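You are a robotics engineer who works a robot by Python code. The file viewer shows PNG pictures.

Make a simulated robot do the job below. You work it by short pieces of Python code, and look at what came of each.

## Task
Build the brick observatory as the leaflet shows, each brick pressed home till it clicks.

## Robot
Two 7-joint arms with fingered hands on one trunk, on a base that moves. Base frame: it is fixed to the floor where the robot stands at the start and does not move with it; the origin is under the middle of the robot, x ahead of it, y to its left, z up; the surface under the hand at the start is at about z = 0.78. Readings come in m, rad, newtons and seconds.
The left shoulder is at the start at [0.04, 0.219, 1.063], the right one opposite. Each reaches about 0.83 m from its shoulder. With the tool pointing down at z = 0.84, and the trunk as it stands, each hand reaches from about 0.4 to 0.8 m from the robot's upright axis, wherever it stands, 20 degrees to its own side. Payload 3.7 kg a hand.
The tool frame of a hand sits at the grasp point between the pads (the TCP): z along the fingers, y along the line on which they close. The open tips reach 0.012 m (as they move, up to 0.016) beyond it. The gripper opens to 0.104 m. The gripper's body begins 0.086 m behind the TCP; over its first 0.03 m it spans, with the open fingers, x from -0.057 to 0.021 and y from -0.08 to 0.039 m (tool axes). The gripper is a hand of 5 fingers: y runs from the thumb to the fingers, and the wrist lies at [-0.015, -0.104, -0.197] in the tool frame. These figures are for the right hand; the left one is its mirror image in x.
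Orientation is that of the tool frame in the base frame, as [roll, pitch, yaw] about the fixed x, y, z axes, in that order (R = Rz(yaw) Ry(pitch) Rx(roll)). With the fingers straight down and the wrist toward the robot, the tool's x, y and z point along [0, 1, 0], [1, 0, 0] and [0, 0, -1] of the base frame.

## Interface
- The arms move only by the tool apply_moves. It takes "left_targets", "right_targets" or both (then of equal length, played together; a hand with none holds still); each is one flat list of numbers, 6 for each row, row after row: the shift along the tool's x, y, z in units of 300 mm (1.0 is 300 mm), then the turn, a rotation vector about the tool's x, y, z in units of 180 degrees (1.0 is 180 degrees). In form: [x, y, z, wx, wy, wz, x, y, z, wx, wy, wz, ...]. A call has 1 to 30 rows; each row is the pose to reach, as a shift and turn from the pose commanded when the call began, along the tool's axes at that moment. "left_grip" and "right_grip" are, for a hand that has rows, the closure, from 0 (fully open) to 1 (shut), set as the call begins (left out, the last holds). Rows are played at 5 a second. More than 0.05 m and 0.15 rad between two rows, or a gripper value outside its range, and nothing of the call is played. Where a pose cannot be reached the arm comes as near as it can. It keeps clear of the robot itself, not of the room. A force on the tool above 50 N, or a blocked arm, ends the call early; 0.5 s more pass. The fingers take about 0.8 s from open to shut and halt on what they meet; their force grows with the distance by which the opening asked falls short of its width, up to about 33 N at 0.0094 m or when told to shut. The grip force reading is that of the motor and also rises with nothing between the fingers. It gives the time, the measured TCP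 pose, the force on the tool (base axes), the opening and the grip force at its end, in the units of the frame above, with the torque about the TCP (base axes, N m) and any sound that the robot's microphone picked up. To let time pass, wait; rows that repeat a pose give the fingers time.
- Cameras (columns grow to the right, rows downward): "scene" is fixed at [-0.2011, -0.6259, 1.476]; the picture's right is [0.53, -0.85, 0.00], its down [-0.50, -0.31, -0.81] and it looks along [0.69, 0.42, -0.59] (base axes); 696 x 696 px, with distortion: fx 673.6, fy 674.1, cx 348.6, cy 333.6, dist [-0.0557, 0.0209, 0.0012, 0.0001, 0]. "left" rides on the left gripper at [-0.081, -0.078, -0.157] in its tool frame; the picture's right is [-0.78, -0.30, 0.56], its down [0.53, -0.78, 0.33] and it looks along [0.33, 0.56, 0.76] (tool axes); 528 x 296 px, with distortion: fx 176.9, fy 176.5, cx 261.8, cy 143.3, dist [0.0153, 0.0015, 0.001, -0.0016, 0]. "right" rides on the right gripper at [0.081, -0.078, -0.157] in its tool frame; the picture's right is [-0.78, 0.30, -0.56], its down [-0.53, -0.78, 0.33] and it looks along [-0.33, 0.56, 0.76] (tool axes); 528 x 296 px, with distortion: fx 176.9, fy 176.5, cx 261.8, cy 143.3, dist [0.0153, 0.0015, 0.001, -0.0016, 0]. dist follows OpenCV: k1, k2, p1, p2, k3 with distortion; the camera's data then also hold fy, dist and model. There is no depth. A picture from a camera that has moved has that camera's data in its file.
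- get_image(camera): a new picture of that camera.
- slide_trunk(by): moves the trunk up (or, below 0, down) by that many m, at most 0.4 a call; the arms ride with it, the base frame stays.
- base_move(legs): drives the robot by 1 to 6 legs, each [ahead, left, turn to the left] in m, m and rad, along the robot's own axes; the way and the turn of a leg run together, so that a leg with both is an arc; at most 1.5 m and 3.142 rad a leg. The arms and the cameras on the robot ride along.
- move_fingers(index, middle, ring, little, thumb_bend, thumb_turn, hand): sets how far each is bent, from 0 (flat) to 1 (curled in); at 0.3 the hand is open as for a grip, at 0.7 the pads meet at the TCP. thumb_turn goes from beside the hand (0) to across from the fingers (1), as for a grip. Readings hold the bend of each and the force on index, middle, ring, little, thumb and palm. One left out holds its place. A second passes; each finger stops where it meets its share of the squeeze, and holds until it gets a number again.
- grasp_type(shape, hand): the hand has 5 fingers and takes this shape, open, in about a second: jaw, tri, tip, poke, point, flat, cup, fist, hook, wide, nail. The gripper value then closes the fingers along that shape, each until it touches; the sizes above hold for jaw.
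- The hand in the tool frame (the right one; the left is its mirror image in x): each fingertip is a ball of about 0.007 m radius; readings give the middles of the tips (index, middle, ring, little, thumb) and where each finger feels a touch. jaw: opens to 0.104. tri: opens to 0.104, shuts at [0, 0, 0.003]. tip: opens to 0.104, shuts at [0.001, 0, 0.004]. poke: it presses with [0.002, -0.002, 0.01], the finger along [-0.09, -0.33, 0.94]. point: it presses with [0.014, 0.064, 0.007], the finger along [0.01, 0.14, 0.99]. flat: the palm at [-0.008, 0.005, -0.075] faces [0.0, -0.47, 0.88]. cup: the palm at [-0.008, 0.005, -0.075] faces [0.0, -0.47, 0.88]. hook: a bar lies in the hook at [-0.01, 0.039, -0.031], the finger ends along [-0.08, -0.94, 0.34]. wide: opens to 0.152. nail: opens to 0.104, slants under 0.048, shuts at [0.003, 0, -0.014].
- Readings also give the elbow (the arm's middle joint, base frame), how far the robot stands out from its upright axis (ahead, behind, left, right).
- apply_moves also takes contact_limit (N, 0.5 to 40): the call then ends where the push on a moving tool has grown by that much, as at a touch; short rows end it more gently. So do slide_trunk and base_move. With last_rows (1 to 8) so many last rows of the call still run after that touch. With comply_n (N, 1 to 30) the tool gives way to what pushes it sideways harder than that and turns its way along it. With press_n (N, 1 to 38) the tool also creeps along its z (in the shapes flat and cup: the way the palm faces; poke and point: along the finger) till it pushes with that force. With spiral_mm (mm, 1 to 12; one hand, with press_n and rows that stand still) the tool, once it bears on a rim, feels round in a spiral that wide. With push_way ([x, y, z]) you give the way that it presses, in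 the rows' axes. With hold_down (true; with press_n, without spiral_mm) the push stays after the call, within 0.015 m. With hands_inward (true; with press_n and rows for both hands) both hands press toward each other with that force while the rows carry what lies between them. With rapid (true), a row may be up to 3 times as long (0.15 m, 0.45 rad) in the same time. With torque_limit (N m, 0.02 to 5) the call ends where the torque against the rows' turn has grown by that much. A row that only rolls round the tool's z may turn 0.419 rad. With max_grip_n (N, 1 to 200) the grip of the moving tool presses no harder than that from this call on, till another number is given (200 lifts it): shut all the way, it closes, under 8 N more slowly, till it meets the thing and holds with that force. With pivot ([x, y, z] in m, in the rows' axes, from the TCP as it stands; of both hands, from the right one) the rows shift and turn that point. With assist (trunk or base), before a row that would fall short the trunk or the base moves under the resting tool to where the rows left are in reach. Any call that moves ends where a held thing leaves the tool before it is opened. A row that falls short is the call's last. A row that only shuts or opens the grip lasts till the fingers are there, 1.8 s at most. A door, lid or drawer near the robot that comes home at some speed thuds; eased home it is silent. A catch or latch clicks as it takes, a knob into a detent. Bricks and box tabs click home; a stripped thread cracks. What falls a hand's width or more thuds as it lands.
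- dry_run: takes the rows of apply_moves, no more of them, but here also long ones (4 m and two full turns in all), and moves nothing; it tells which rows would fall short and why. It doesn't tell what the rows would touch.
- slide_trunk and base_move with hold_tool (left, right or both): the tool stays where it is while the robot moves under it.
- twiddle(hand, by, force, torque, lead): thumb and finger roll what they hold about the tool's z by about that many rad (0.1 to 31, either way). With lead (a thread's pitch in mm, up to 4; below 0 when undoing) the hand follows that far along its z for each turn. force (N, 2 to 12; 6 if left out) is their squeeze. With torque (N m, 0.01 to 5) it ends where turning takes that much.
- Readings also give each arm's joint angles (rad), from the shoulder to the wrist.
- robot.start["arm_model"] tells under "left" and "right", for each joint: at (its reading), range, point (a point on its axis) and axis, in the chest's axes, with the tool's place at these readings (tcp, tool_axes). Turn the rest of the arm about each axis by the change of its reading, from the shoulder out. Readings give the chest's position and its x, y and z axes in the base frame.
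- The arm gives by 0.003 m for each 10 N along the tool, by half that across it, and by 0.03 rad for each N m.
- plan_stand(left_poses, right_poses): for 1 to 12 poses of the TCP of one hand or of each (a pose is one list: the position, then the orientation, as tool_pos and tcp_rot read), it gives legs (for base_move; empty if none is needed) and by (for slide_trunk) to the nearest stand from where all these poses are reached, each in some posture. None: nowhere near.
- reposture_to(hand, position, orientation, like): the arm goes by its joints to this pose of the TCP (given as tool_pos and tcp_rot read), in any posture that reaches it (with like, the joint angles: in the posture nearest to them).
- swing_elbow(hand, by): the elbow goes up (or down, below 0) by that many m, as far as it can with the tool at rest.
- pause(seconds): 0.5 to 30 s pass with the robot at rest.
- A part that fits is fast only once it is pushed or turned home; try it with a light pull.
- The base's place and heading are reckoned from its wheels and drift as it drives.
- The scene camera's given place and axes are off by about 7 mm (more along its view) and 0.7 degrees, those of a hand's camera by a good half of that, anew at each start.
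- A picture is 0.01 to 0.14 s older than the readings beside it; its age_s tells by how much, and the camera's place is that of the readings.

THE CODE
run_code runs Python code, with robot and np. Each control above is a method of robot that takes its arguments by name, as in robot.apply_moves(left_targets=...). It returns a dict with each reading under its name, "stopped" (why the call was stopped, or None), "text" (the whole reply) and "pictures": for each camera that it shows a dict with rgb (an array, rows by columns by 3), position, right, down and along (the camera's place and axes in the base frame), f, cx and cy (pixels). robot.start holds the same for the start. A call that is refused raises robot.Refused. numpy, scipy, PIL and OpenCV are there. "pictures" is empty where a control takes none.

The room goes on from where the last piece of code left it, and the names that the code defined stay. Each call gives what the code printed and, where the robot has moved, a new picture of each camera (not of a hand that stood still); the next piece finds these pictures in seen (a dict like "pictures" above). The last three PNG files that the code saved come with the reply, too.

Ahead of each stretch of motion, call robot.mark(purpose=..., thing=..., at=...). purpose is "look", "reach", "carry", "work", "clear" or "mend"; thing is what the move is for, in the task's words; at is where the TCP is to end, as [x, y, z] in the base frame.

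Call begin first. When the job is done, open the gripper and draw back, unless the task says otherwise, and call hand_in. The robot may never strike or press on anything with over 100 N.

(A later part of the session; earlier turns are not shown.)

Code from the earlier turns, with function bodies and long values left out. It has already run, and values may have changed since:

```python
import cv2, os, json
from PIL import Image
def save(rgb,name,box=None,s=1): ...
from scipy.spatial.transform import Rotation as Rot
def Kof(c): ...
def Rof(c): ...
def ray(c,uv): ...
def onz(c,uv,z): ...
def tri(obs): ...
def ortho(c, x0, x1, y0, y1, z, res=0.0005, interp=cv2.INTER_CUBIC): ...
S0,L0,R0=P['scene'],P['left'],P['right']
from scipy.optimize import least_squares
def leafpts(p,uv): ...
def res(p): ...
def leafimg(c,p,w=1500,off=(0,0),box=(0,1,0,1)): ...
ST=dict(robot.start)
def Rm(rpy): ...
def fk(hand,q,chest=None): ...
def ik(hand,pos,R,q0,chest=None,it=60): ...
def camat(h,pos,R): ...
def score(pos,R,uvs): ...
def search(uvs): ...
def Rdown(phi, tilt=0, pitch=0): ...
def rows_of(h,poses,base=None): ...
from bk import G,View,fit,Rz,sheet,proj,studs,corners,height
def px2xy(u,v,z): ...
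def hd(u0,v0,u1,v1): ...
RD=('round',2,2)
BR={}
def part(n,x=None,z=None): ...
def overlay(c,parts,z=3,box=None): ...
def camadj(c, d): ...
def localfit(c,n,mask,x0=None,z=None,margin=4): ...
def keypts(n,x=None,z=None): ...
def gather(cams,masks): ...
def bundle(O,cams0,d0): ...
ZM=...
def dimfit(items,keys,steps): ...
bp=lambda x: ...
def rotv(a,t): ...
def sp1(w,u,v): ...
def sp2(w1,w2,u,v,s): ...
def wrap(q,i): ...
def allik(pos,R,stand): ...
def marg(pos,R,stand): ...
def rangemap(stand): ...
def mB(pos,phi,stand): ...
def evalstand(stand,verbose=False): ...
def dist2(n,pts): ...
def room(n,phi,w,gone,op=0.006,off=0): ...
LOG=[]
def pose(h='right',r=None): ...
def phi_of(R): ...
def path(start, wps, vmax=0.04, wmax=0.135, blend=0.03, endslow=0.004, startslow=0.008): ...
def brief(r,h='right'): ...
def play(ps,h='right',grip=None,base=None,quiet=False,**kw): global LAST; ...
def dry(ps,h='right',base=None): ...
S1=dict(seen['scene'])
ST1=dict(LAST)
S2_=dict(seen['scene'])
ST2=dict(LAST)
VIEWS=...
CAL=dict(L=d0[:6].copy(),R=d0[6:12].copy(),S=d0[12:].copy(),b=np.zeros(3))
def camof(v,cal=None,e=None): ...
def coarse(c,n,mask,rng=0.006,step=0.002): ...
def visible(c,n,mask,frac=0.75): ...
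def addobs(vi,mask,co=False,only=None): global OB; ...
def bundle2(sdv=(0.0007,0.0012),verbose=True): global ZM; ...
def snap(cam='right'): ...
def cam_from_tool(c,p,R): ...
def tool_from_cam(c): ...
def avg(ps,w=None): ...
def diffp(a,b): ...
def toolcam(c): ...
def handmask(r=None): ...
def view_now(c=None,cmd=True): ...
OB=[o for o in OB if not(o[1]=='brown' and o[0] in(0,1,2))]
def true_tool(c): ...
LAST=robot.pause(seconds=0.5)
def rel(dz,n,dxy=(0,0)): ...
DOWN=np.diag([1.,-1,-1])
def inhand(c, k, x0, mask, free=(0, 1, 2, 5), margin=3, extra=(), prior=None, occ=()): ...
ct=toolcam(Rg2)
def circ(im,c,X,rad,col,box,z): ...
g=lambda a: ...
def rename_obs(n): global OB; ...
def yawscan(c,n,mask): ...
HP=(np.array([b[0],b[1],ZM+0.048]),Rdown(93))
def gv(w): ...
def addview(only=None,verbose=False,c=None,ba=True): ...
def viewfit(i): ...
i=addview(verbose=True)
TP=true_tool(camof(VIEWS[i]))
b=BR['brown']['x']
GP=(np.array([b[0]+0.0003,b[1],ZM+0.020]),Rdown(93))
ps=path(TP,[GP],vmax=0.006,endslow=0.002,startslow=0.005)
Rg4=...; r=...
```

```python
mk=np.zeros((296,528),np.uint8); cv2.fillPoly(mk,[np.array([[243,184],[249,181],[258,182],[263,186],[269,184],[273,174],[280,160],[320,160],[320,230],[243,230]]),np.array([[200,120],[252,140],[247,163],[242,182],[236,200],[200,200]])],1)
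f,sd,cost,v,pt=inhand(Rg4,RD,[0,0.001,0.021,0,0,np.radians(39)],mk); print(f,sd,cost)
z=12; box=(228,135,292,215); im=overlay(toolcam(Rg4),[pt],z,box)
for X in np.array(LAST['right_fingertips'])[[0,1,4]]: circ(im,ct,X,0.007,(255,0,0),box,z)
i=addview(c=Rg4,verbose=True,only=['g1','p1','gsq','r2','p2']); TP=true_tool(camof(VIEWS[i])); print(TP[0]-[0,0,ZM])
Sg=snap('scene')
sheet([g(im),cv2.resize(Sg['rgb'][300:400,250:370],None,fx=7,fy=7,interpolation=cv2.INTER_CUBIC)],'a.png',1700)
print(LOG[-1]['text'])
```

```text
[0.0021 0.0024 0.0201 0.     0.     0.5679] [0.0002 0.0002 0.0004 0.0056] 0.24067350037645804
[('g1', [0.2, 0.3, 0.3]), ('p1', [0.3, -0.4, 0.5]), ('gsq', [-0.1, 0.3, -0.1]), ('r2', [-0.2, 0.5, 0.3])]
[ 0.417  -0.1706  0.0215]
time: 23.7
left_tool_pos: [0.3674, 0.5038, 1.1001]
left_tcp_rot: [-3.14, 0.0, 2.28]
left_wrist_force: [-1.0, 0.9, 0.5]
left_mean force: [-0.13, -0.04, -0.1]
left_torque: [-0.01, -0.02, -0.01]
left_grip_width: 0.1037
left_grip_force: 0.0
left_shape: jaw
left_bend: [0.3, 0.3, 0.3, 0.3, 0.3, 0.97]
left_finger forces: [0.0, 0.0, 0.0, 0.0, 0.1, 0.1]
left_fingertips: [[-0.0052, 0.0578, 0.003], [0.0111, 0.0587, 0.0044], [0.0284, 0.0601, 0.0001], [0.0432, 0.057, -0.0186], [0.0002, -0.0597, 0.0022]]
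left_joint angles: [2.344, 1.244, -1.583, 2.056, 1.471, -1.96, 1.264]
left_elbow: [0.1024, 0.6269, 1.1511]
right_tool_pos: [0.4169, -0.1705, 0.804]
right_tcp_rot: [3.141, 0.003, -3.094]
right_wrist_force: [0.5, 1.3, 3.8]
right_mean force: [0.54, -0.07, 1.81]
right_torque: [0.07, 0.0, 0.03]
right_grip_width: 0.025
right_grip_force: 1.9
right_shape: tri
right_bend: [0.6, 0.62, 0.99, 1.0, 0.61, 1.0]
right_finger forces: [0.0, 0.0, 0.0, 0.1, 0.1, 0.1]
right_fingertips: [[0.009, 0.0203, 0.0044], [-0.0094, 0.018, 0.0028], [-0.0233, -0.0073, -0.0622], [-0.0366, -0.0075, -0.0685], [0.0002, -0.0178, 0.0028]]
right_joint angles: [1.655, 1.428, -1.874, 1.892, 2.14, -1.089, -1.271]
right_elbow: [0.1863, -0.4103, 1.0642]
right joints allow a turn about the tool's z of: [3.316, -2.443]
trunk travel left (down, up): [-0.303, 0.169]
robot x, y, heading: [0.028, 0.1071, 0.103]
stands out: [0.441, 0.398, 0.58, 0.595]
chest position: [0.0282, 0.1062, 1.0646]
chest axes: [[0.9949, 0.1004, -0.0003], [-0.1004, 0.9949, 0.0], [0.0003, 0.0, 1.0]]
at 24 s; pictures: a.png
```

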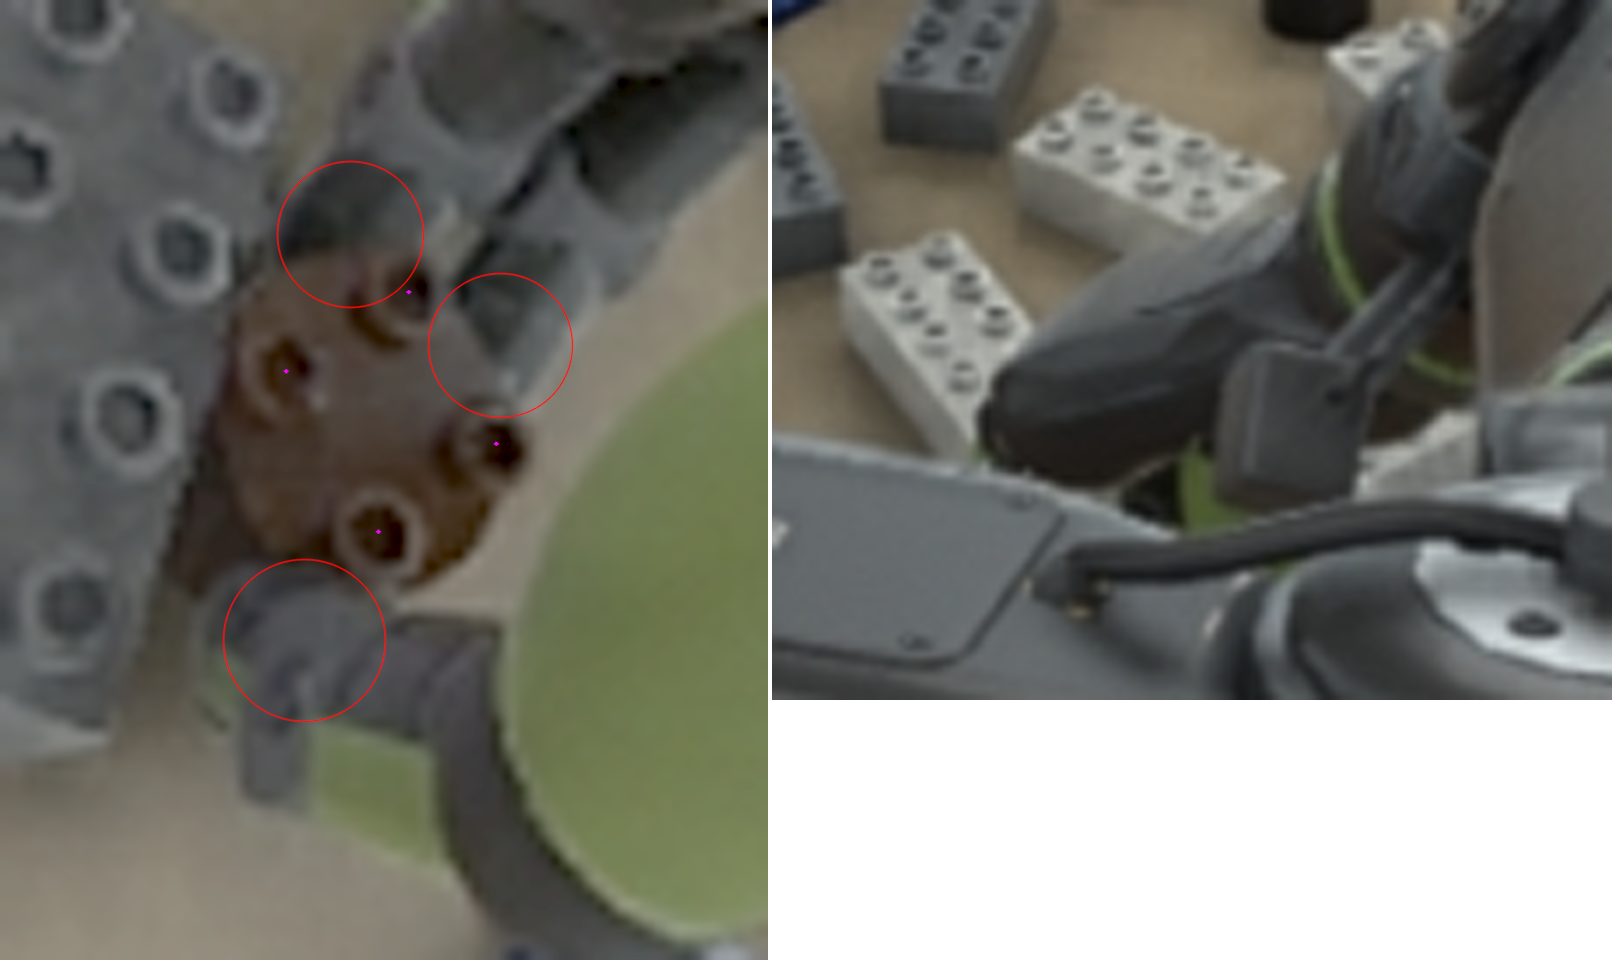

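```python
def tips(): print('   tips',LAST['right_fingertips'][0],LAST['right_fingertips'][1],LAST['right_fingertips'][4],LAST['right_bend'])
r=play([GP]*3,base=GP,grip=gv(0.020),max_grip_n=5); tips()
Rg5=snap()
f,sd,cost,v,pt=inhand(Rg5,RD,f,mk); print(f,sd,cost)
im=overlay(toolcam(Rg5),[pt],z,box)
for X in np.array(LAST['right_fingertips'])[[0,1,4]]: circ(im,ct,X,0.007,(255,0,0),box,z)
sheet([g(im)],'a.png',1700)
```

```text
t=24.8 stop=None pos=[ 0.4162 -0.1703  0.8022] phi=92.84 tilt=[ 0.03 -0.17] F=[0.5, 0.0, 2.5] T=[0.06, -0.01, -0.06] w=0.0219 gf=4.7 ff=[0.1, 0.1, 0.0, 0.0, 0.0, 0.0] q=[1.655, 1.428, -1.876, 1.892, 2.138, -1.087, -1.272] el=[0.1863, -0.4103, 1.0642]
    left_mean force : [0.12, 0.25, 0.05]
    right_mean force : [0.78, 0.43, 2.24]
    right joints allow a turn about the tool's z of : [3.316, -2.443]
   tips [0.009, 0.0203, 0.0044] [-0.0086, 0.0166, 0.0029] [0.0001, -0.0162, 0.0034] [0.6, 0.64, 0.99, 1.0, 0.62, 1.0]
[0.0047 0.0032 0.0193 0.     0.     0.4903] [0.0003 0.0002 0.0004 0.0066] 0.2638364232037305
at 25 s; pictures: scene, right, a.png
```

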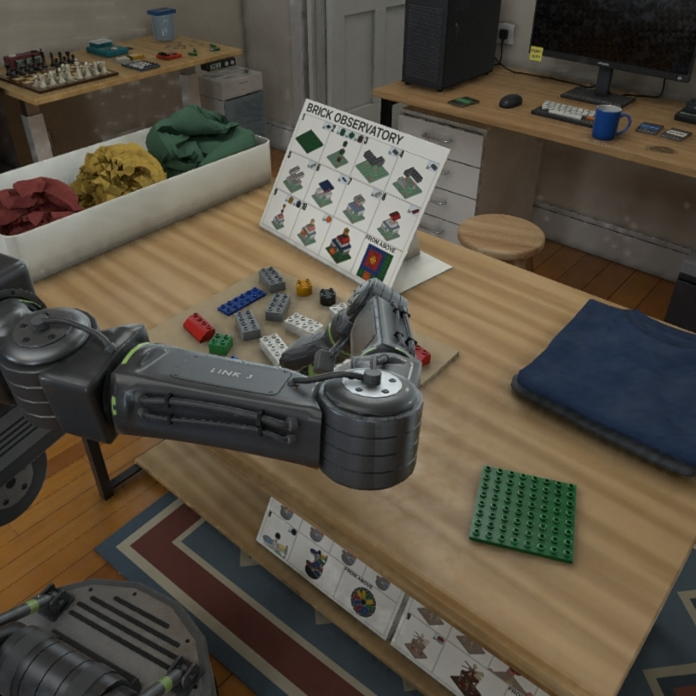

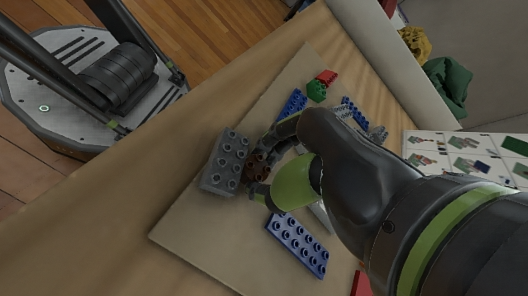

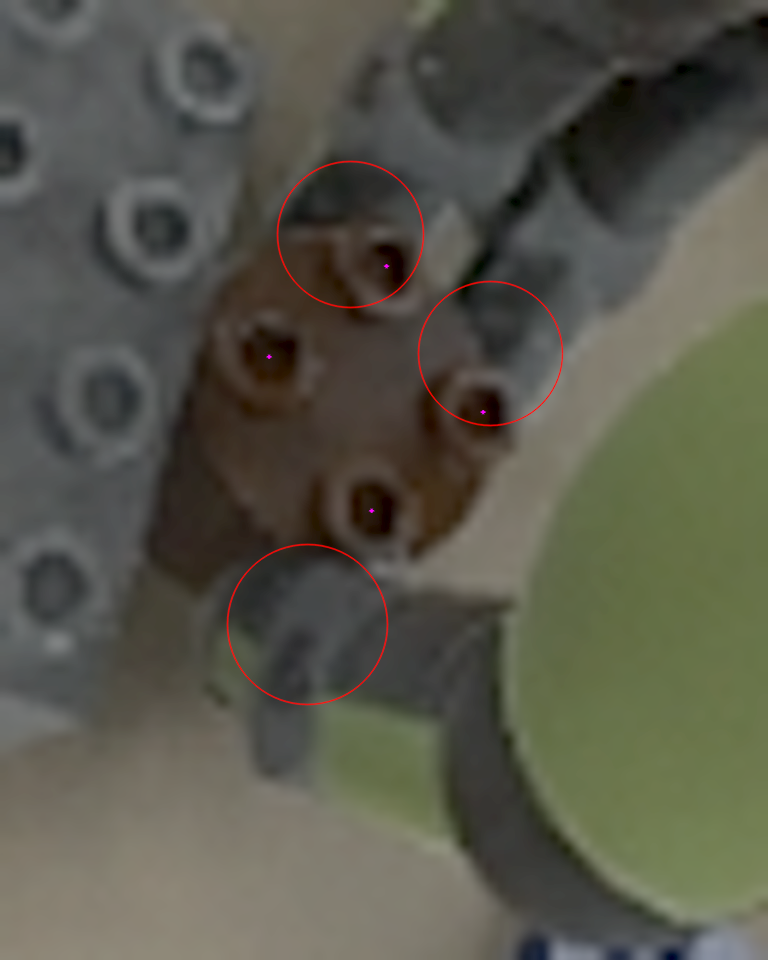

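```python
LAST=robot.move_fingers(index=0.66,middle=0.57,thumb_bend=0.66,hand='right'); brief(LAST); tips()
def showhand(f,k=RD,mask=None,free=(0,1,2,5)):
    c=snap(); f,sd,cost,v,pt=inhand(c,k,f,mk if mask is None else mask,free); print(f,sd,cost)
    im=overlay(toolcam(c),[pt],z,box)
    for X in np.array(LAST['right_fingertips'])[[0,1,4]]: circ(im,ct,X,0.007,(255,0,0),box,z)
    sheet([g(im)],'a.png',1700); return f
f=showhand(f)
```

```text
t=26.0 stop=None pos=[ 0.4161 -0.1703  0.8019] phi=92.84 tilt=[ 0.03 -0.17] F=[0.5, -0.1, 0.3] T=[-0.02, -0.02, 0.01] w=0.0149 gf=0.1 ff=[0.1, 0.0, 0.0, 0.0, 0.0, 0.0] q=[1.655, 1.428, -1.876, 1.894, 2.138, -1.087, -1.271] el=[0.1863, -0.4103, 1.0642]
    left_mean force : [0.2, 0.17, -0.04]
    right_mean force : [0.59, -0.01, 0.68]
   tips [0.0055, 0.0153, 0.0039] [-0.0113, 0.0241, 0.0048] [0.0006, -0.0136, 0.0032] [0.63, 0.57, 1.0, 1.0, 0.66, 1.0]
[0.0045 0.004  0.0209 0.     0.     0.4246] [0.0003 0.0003 0.0006 0.0086] 0.8326508174321121
at 26 s; pictures: scene, right, a.png
```

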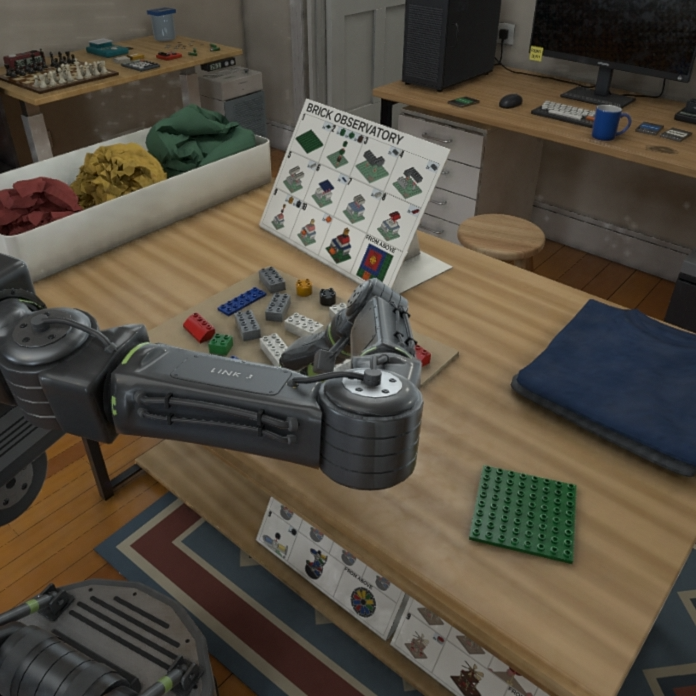

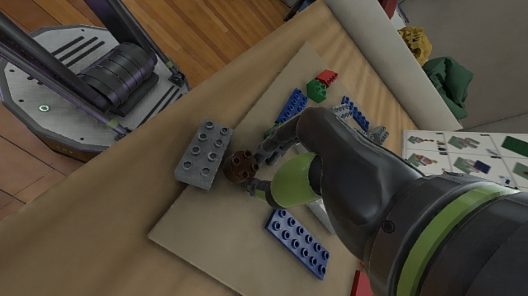

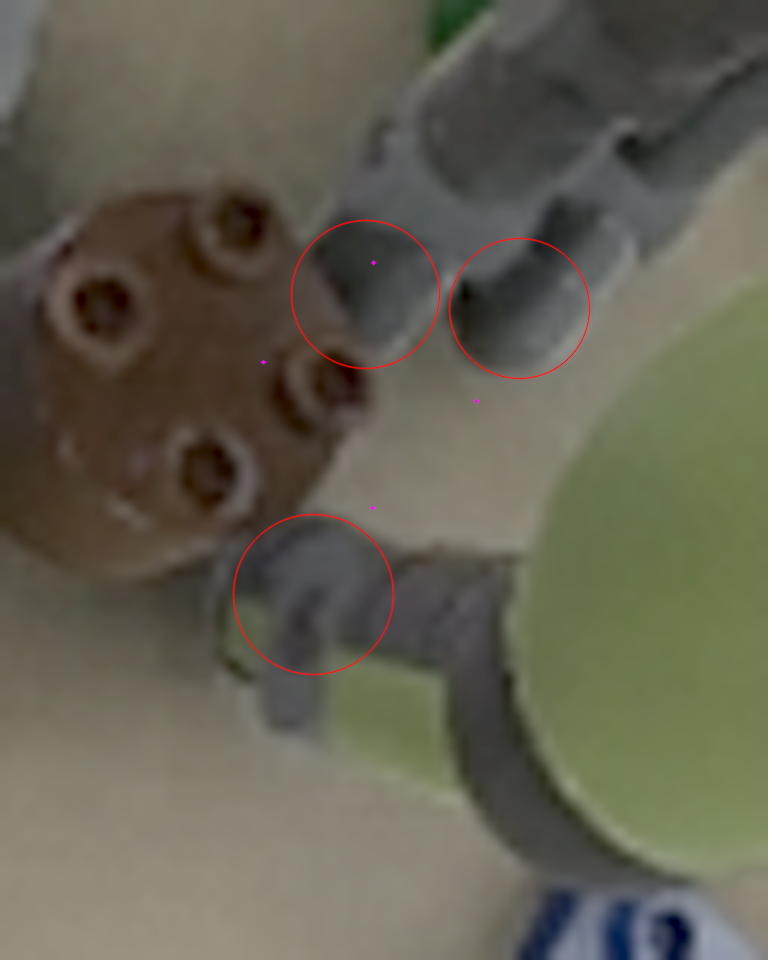

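```python
Rg6=snap(); cN=camadj(cam_from_tool(Rg6,*avg([pose(),tool_from_cam(Rg6)])),CAL['R'])
save(Rg6['rgb'],'b.png',(160,100,320,220),9)
X=onz(cN,[[210,125],[225,132],[186,167],[205,172]],ZM+0.0234); d=(X[2]+X[3]-X[0]-X[1])
BR['g1']['x']=np.r_[X.mean(0)[:2],np.arctan2(d[1],d[0])]; rename_obs('g1'); rename_obs('brown')
X=onz(cN,[[247.5,153],[236,160],[255,166.5],[245,174]],ZM+0.0234); d=X[0]-X[1]+X[2]-X[3]
BR['brown']['x']=np.r_[X.mean(0)[:2],np.arctan2(d[1],d[0])]
hm=handmask()
for n in('g1','brown'):
    for _ in range(2): BR[n]['x']=localfit(cN,n,hm)[0]
    print(n,BR[n]['x'])
TP=true_tool(cN); q=TP[1].T@(np.r_[BR['brown']['x'][:2],ZM]-TP[0]); print(q,[np.linalg.norm(np.array(LAST['right_fingertips'][i][:2])-q[:2]) for i in(0,1,4)])
Image.fromarray(overlay(cN,[part(n) for n in BR],9,(160,100,320,220))).save('a.png')
```

```text
g1 [ 0.3568 -0.1801 -1.4455]
brown [ 0.3967 -0.172   1.0819]
[ 0.0193 -0.0007  0.021 ] [np.float64(0.02107279282494049), np.float64(0.03933338181087105), np.float64(0.02271750152753233)]
at 26 s; pictures: b.png, a.png
```

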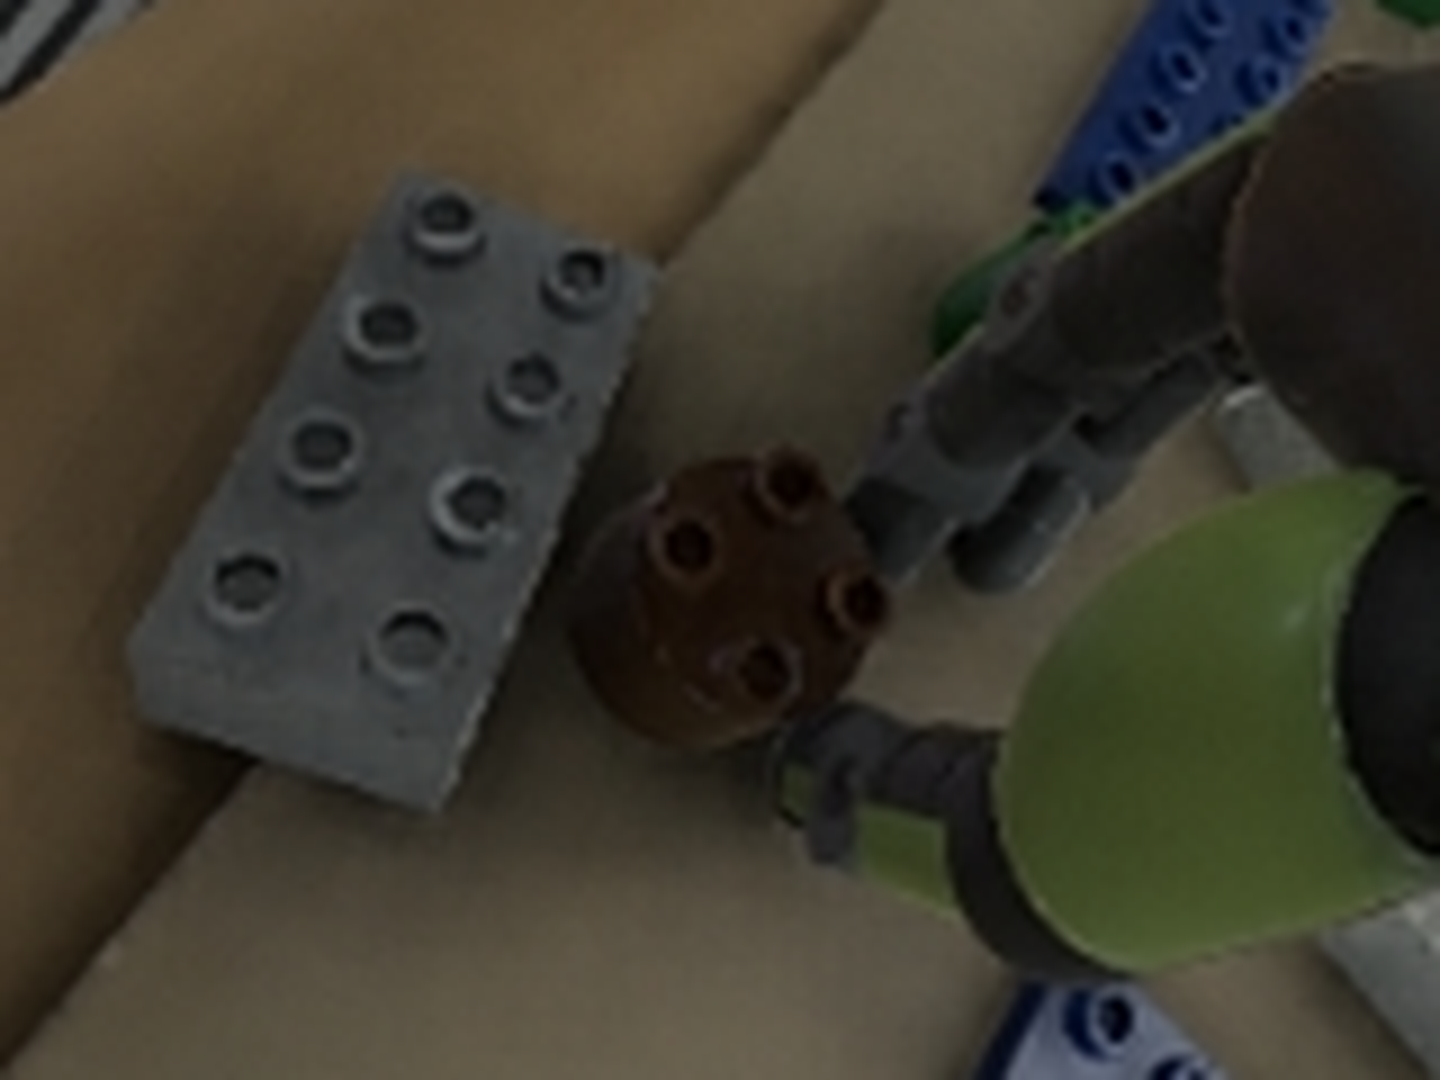

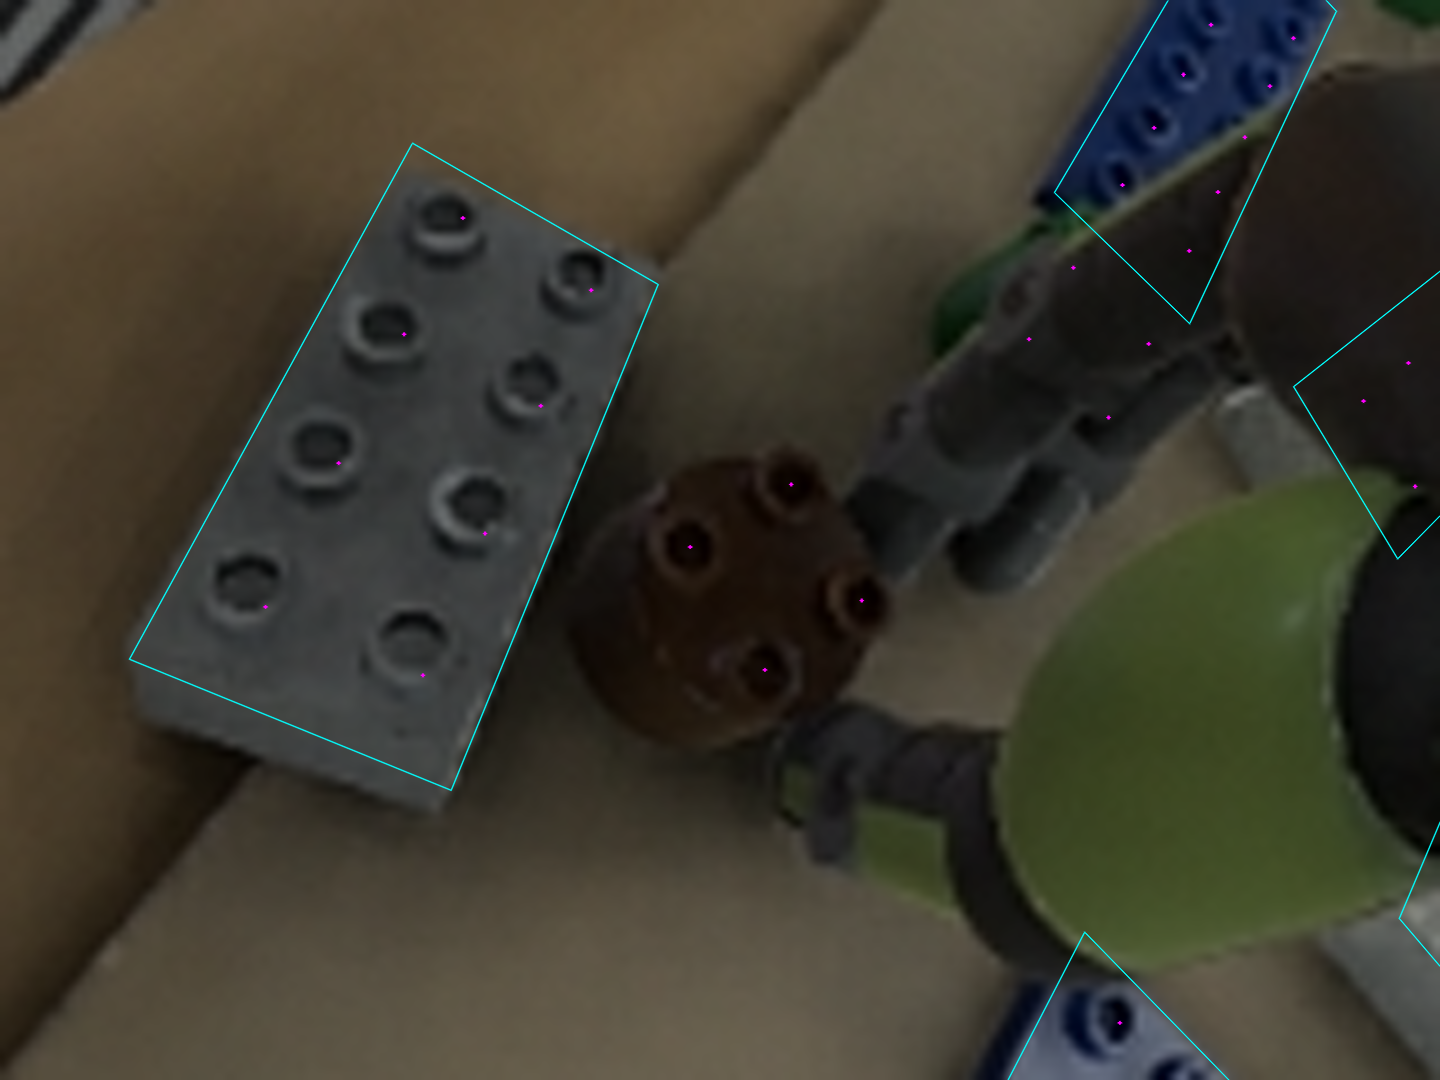

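```python
b=BR['brown']['x']; GP=(np.array([b[0],b[1],TP[0][2]]),Rdown(91))
robot.mark(purpose='mend',thing='brown round brick',at=GP[0].tolist())
ps=[TP]+path(TP,[GP],vmax=0.005,endslow=0.002,startslow=0.003)+[GP]*3
r=play(ps,base=TP,grip=gv(0.048)); tips()
mk=np.zeros((296,528),np.uint8); cv2.fillPoly(mk,[np.array([[243,190],[262,188],[269,184],[273,174],[280,160],[320,160],[320,230],[243,230]])],1)
f=showhand(np.array([0,0,0.021,0,0,np.radians(91)-b[2]]))
```

```text
t=28.8 stop=None pos=[ 0.3976 -0.171   0.8022] phi=91.24 tilt=[-0.49  0.17] F=[0.3, 0.2, 0.1] T=[-0.04, -0.01, 0.03] w=0.0472 gf=0.0 ff=[0.1, 0.0, 0.0, 0.0, 0.1, 0.1] q=[1.644, 1.489, -1.873, 1.96, 2.117, -1.07, -1.241] el=[0.1677, -0.4148, 1.0656]
    left_mean force : [0.19, -0.1, -0.36]
    right_mean force : [-0.05, -0.13, 0.11]
    right joints allow a turn about the tool's z of : [1.571, -2.618]
   tips [0.0086, 0.0307, 0.0046] [-0.009, 0.032, 0.0042] [-0.0007, -0.0329, 0.0036] [0.51, 0.51, 0.95, 0.96, 0.52, 1.0]
[ 0.0008 -0.0013  0.02    0.      0.      0.5058] [0.0002 0.0002 0.0004 0.0053] 0.2213955033280952
at 29 s; pictures: scene, right, a.png
```

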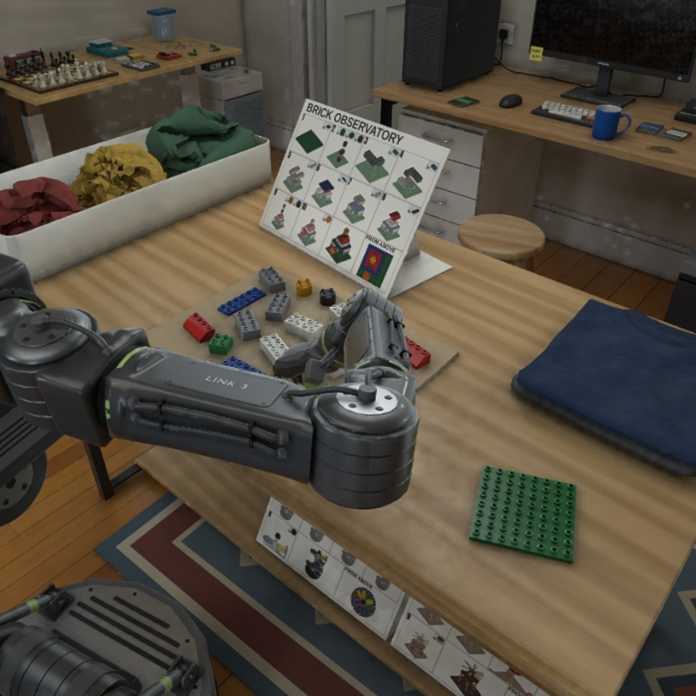

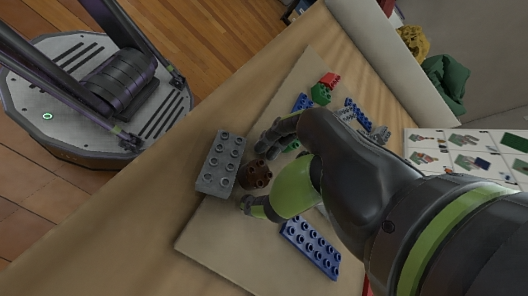

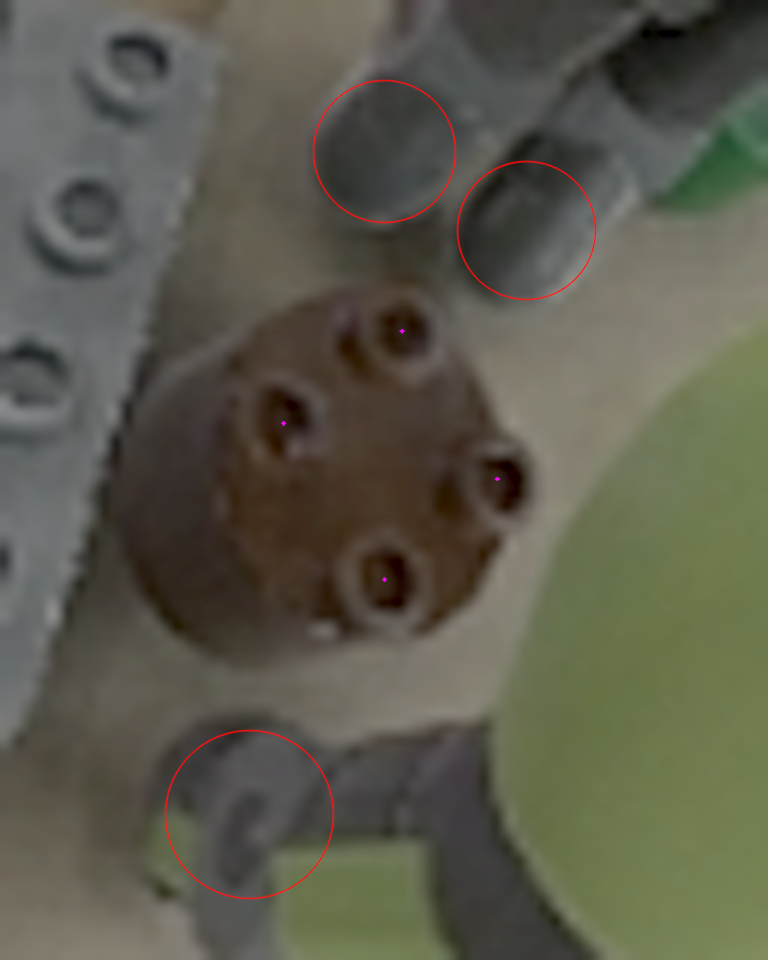

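```python
I3=np.eye(3); Z0=(np.zeros(3),I3)
def tmove(d,n=2,hold=0,rv=(0,0,0),**kw):
    # shift in the tool's own axes from the commanded pose
    ps=[(np.array(d,float)*(i+1)/n,Rot.from_rotvec(np.array(rv,float)*(i+1)/n).as_matrix()) for i in range(n)]
    return play(ps+[ps[-1]]*hold,base=Z0,**kw)
r=tmove([0.0008,-0.002,0.003],2,2); tips()
r=tmove([0,0,0],1,2,grip=gv(0.027),max_grip_n=200); tips()
mk=np.zeros((296,528),np.uint8); cv2.fillPoly(mk,[np.array([[243,187],[253,184],[262,186],[269,184],[271,175],[280,160],[320,160],[320,230],[243,230]])],1)
f=showhand(np.array([0,0.0005,0.017,0,0,f[5]]))
print([np.linalg.norm(np.array(LAST['right_fingertips'][i][:2])-f[:2]) for i in(0,1,4)])
```

```text
t=29.9 stop=None pos=[ 0.3968 -0.1731  0.7991] phi=91.12 tilt=[-0.15  0.17] F=[-0.4, 0.4, 4.6] T=[-0.15, 0.04, 0.02] w=0.0473 gf=0.1 ff=[0.0, 0.1, 0.0, 0.0, 0.1, 0.0] q=[1.641, 1.492, -1.874, 1.958, 2.115, -1.07, -1.246] el=[0.1639, -0.4149, 1.061]
    left_mean force : [-0.23, -0.04, 0.2]
    right_mean force : [-0.07, -0.06, 3.26]
    right joints allow a turn about the tool's z of : [1.571, -2.618]
   tips [0.0086, 0.0307, 0.0046] [-0.009, 0.032, 0.0042] [0.0009, -0.0321, 0.0034] [0.51, 0.51, 0.95, 0.96, 0.52, 1.0]
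t=31.6 stop=None pos=[ 0.3968 -0.1726  0.7994] phi=91.12 tilt=[-0.44  0.17] F=[0.2, 1.9, 3.1] T=[-0.05, 0.03, 0.04] w=0.0257 gf=1.3 ff=[0.0, 0.0, 0.1, 0.0, 0.0, 0.1] q=[1.641, 1.494, -1.874, 1.957, 2.119, -1.07, -1.25] el=[0.1639, -0.4149, 1.061]
    left_mean force : [-0.14, -0.04, -0.15]
    right_mean force : [0.12, 0.05, 3.86]
    right joints allow a turn about the tool's z of : [1.571, -2.618]
   tips [0.0092, 0.0212, 0.0034] [-0.0086, 0.0191, 0.0042] [0.0006, -0.0202, 0.0028] [0.6, 0.6, 0.98, 0.99, 0.61, 1.0]
[ 0.0046 -0.0045  0.0091  0.      0.      0.4478] [0.0003 0.0003 0.0005 0.0097] 0.31617410890961245
[np.float64(0.02605927418507266), np.float64(0.027026491204150405), np.float64(0.01625333526721724)]
at 32 s; pictures: scene, right, a.png
```

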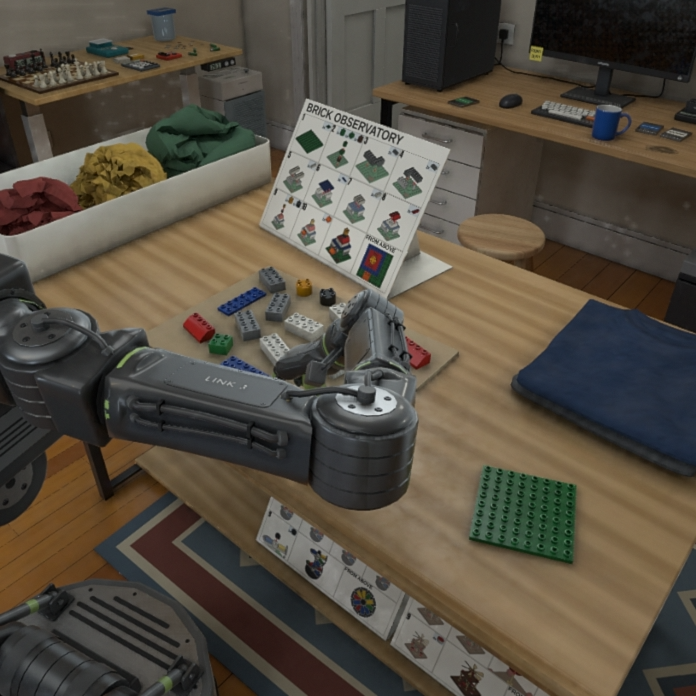

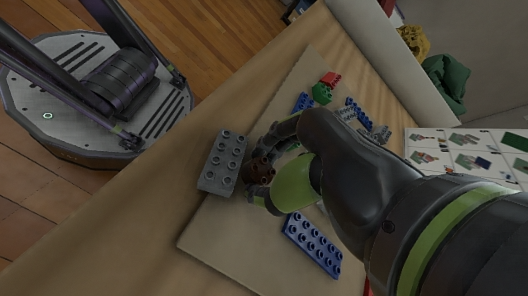

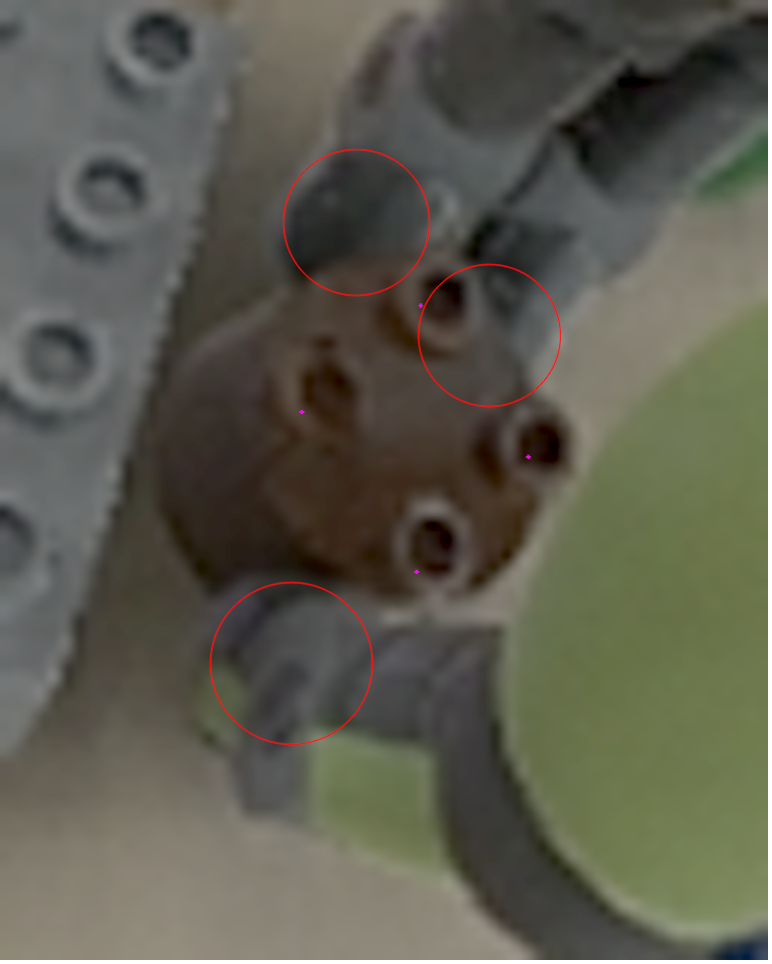

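```python
Sc=camof(VIEWS[2])
def tipsw(r,h='right'):
    p,R=pose(h,r); return np.array(r[h+'_fingertips'])@R.T+p
ims=[]
for S_,r_,h,box_ in((S0,ST,'right',(400,170,520,300)),(S0,ST,'left',(190,120,290,225)),(S1,ST1,'right',(320,170,400,280)),(S2_,ST2,'right',(270,270,370,370))):
    c=dict(Sc); c['rgb']=S_['rgb']; im=overlay(c,[],7,box_)
    for X in tipsw(r_,h): circ(im,c,X,0.007,(255,0,0),box_,7)
    ims.append(g(im))
sheet(ims,'a.png',1600)
Rg7=snap(); f=np.array([0.0,0.0007,0.0172,0,0,0.5])
f,sd,cost,v,pt=inhand(Rg7,RD,f,mk,free=(0,1,5)); print(f,cost,[np.linalg.norm(np.array(LAST['right_fingertips'][i][:2])-f[:2]) for i in(0,1,4)])
i=addview(c=Rg7,verbose=True,only=['p1','gsq','r2','p2','r1']); TP=true_tool(camof(VIEWS[i])); print(TP[0]-[0,0,ZM])
Image.fromarray(g(v.show([pt],14))).save('b.png')
```

```text
[0.0006 0.0003 0.0172 0.     0.     0.4594] 0.29910742752956787 [np.float64(0.022608258279467365), np.float64(0.020953006973525635), np.float64(0.020483778734861208)]
[('p1', [0.0, -0.0, 0.6]), ('gsq', [-0.0, 0.5, 0.5]), ('r2', [0.4, 0.4, 0.4])]
[ 0.3972 -0.1734  0.0178]
at 32 s; pictures: a.png, b.png
```

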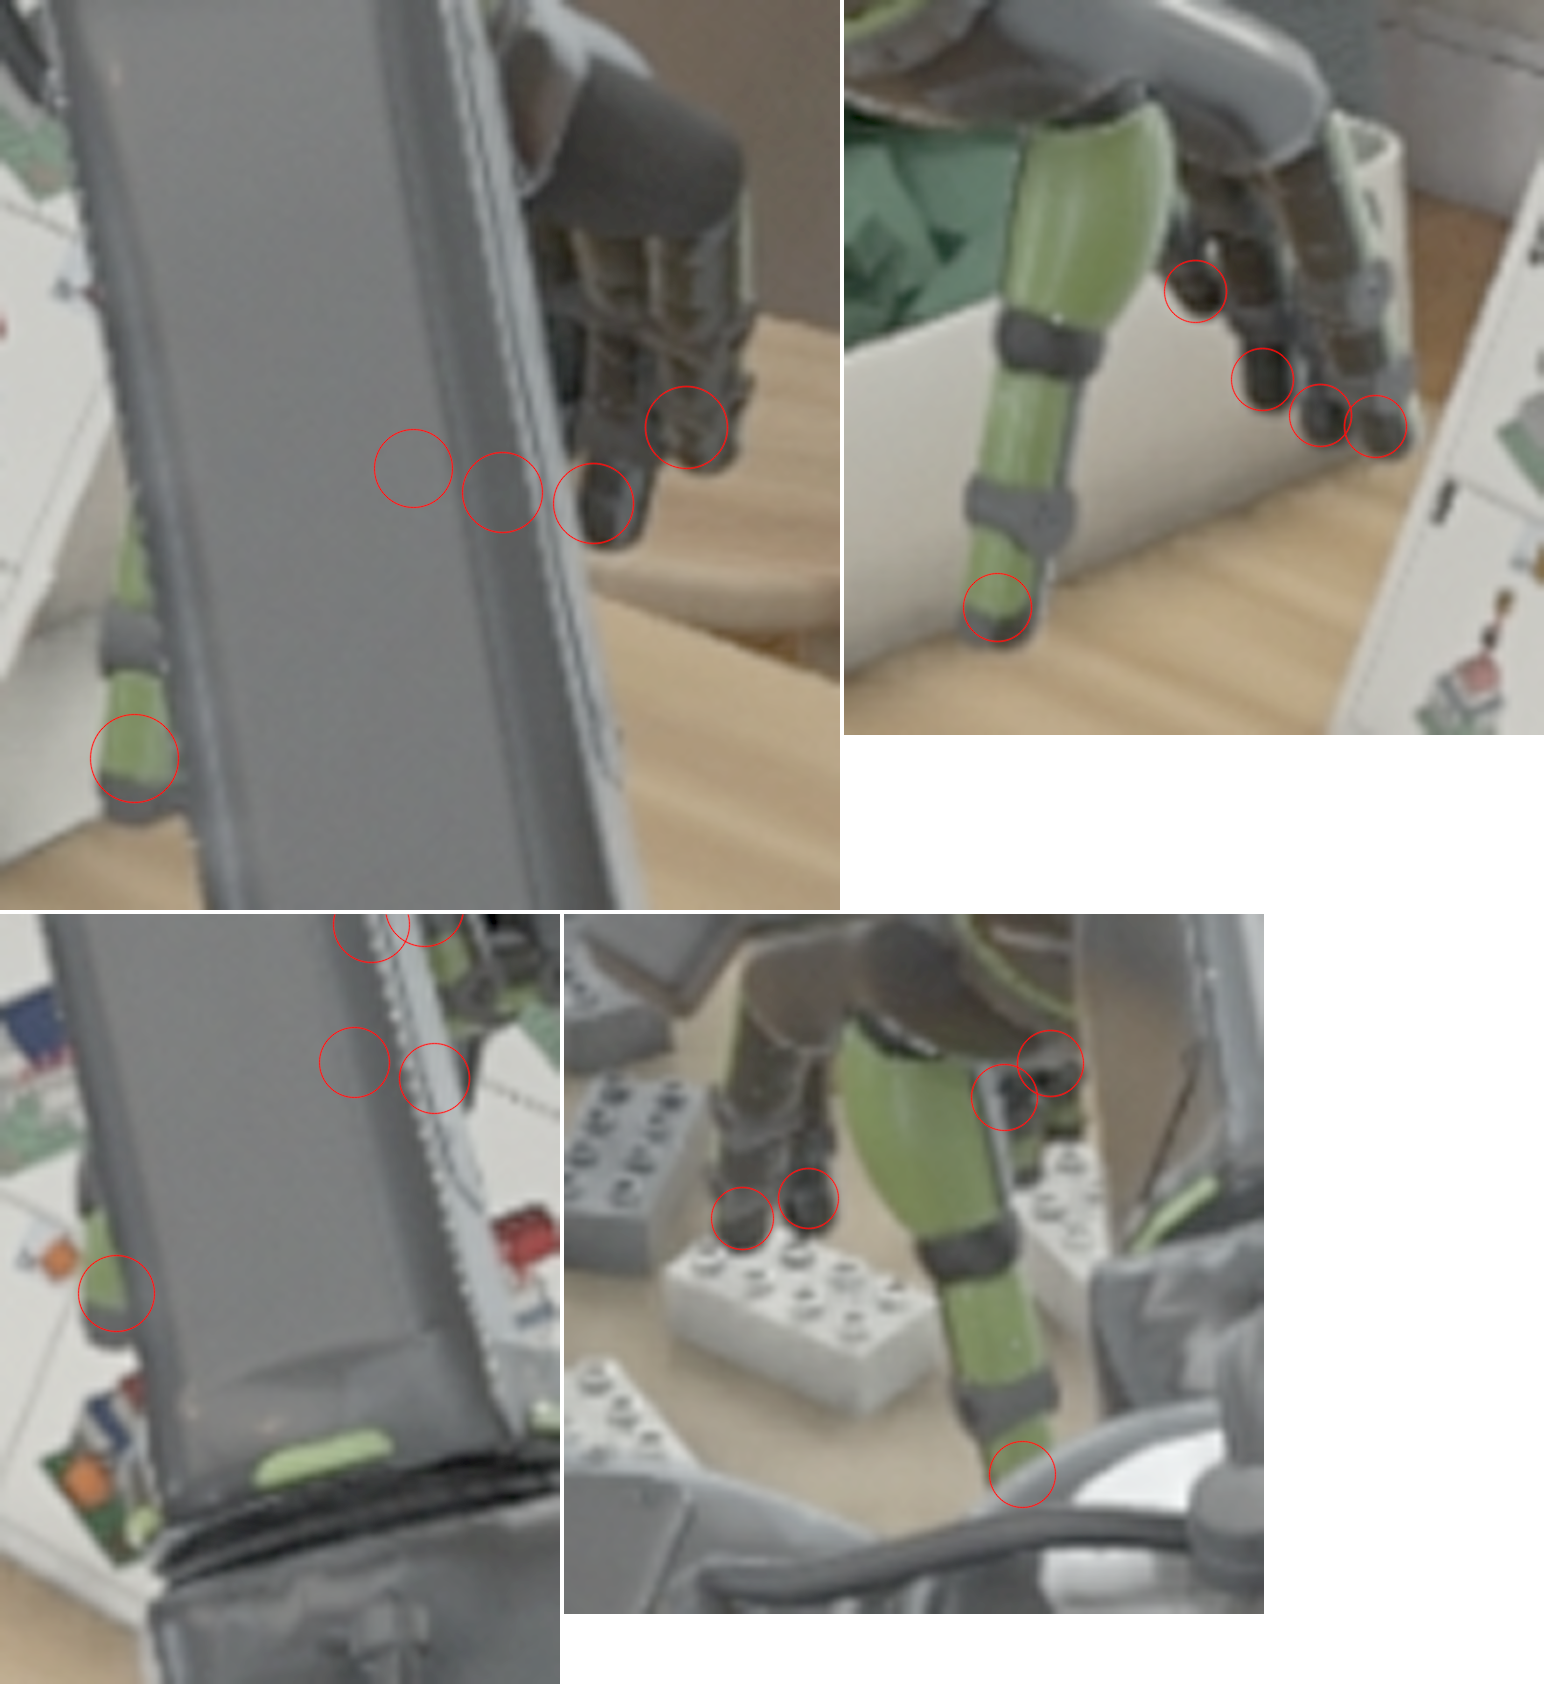

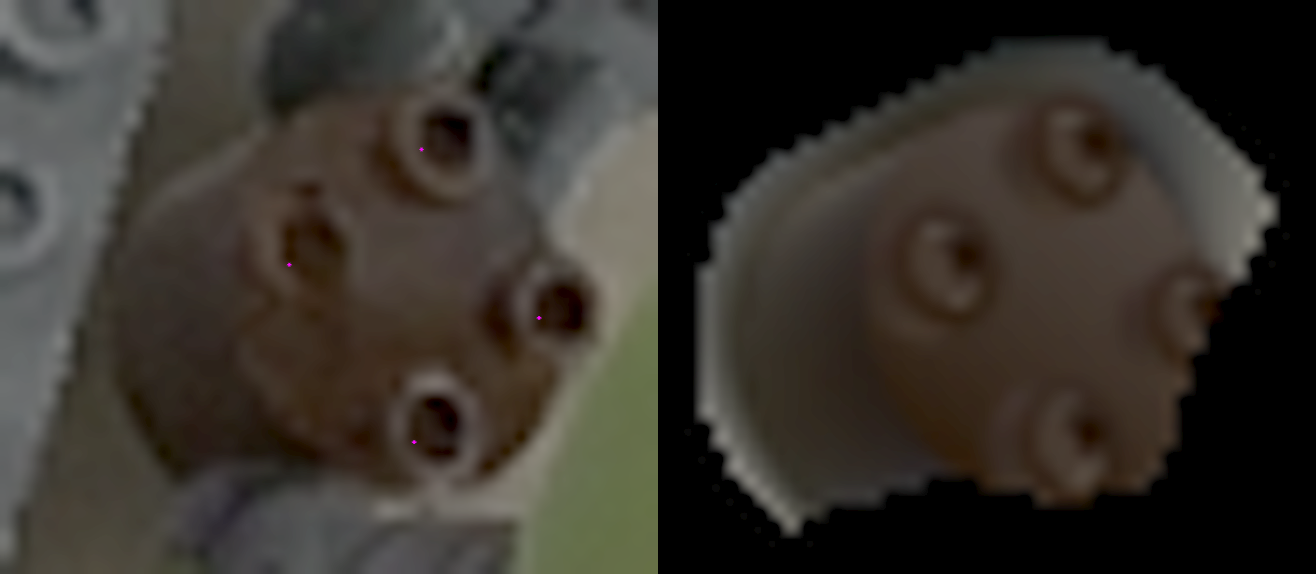

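```python
x0,y0=v.box[:2]; q=np.array([[447,137],[315,245],[562,308],[436,425]])/14-0.5+[x0,y0]
def pnp_hand(k,q,f0,idx=None,free=(0,1,2,5),dz=0):
    free=list(free)
    def pts(x):
        f=np.array(f0,float); f[free]=x; R=Rot.from_rotvec([f[3],f[4],0]).as_matrix()@Rz(f[5])@DOWN
        return proj(ct,(studs(k)+[0,0,G['hs']+dz])@R.T+f[:3]),f
    if idx is None:
        p0=pts(np.array(f0)[free])[0]; p0=p0-p0.mean(0)+q.mean(0) if len(q)==len(p0) else p0; idx=[np.argmin(np.linalg.norm(p0-a,axis=1)) for a in q]
    s=least_squares(lambda x:(pts(x)[0][idx]-q).ravel(),np.array(f0)[free],x_scale=0.001); return pts(s.x)[1],s.fun
f1,e=pnp_hand(RD,q,f); print(f1,e)
for fr in((0,1,2,5),(0,1,2,3,4,5)):
    f2,sd,cost,v,pt=inhand(Rg7,RD,f1,mk,free=fr); print(f2,sd,cost,[round(1000*np.linalg.norm(np.array(LAST['right_fingertips'][i][:2])-f2[:2]),1) for i in(0,1,4)])
f3,e=pnp_hand(RD,q,[0,0,0.0178,0,0,0.46],free=(0,1,5)); 
f3,sd,cost,v3,pt3=inhand(Rg7,RD,f3,mk,free=(0,1,5)); print(f3,cost)
sheet([g(v.show([pt],14)),g(v3.show([pt3],14))],'a.png')
```

```text
[-0.0005  0.0023  0.0167  0.      0.      0.4863] [ 0.0843 -0.0157  0.003   0.0439 -0.034  -0.0627 -0.0507  0.0301]
[0.0002 0.0011 0.0152 0.     0.     0.4861] [0.0003 0.0003 0.0005 0.0067] 0.26631670816738295 [np.float64(22.1), np.float64(20.1), np.float64(21.3)]
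[ 0.0056 -0.0065  0.0058  0.1012  0.0344  0.5112] [0.0003 0.0004 0.0005 0.0095 0.0104 0.0083] 0.2703013964877067 [np.float64(27.9), np.float64(29.3), np.float64(14.6)]
[-0.001   0.0025  0.0178  0.      0.      0.4846] 0.2473276940654366
at 32 s; pictures: a.png
```

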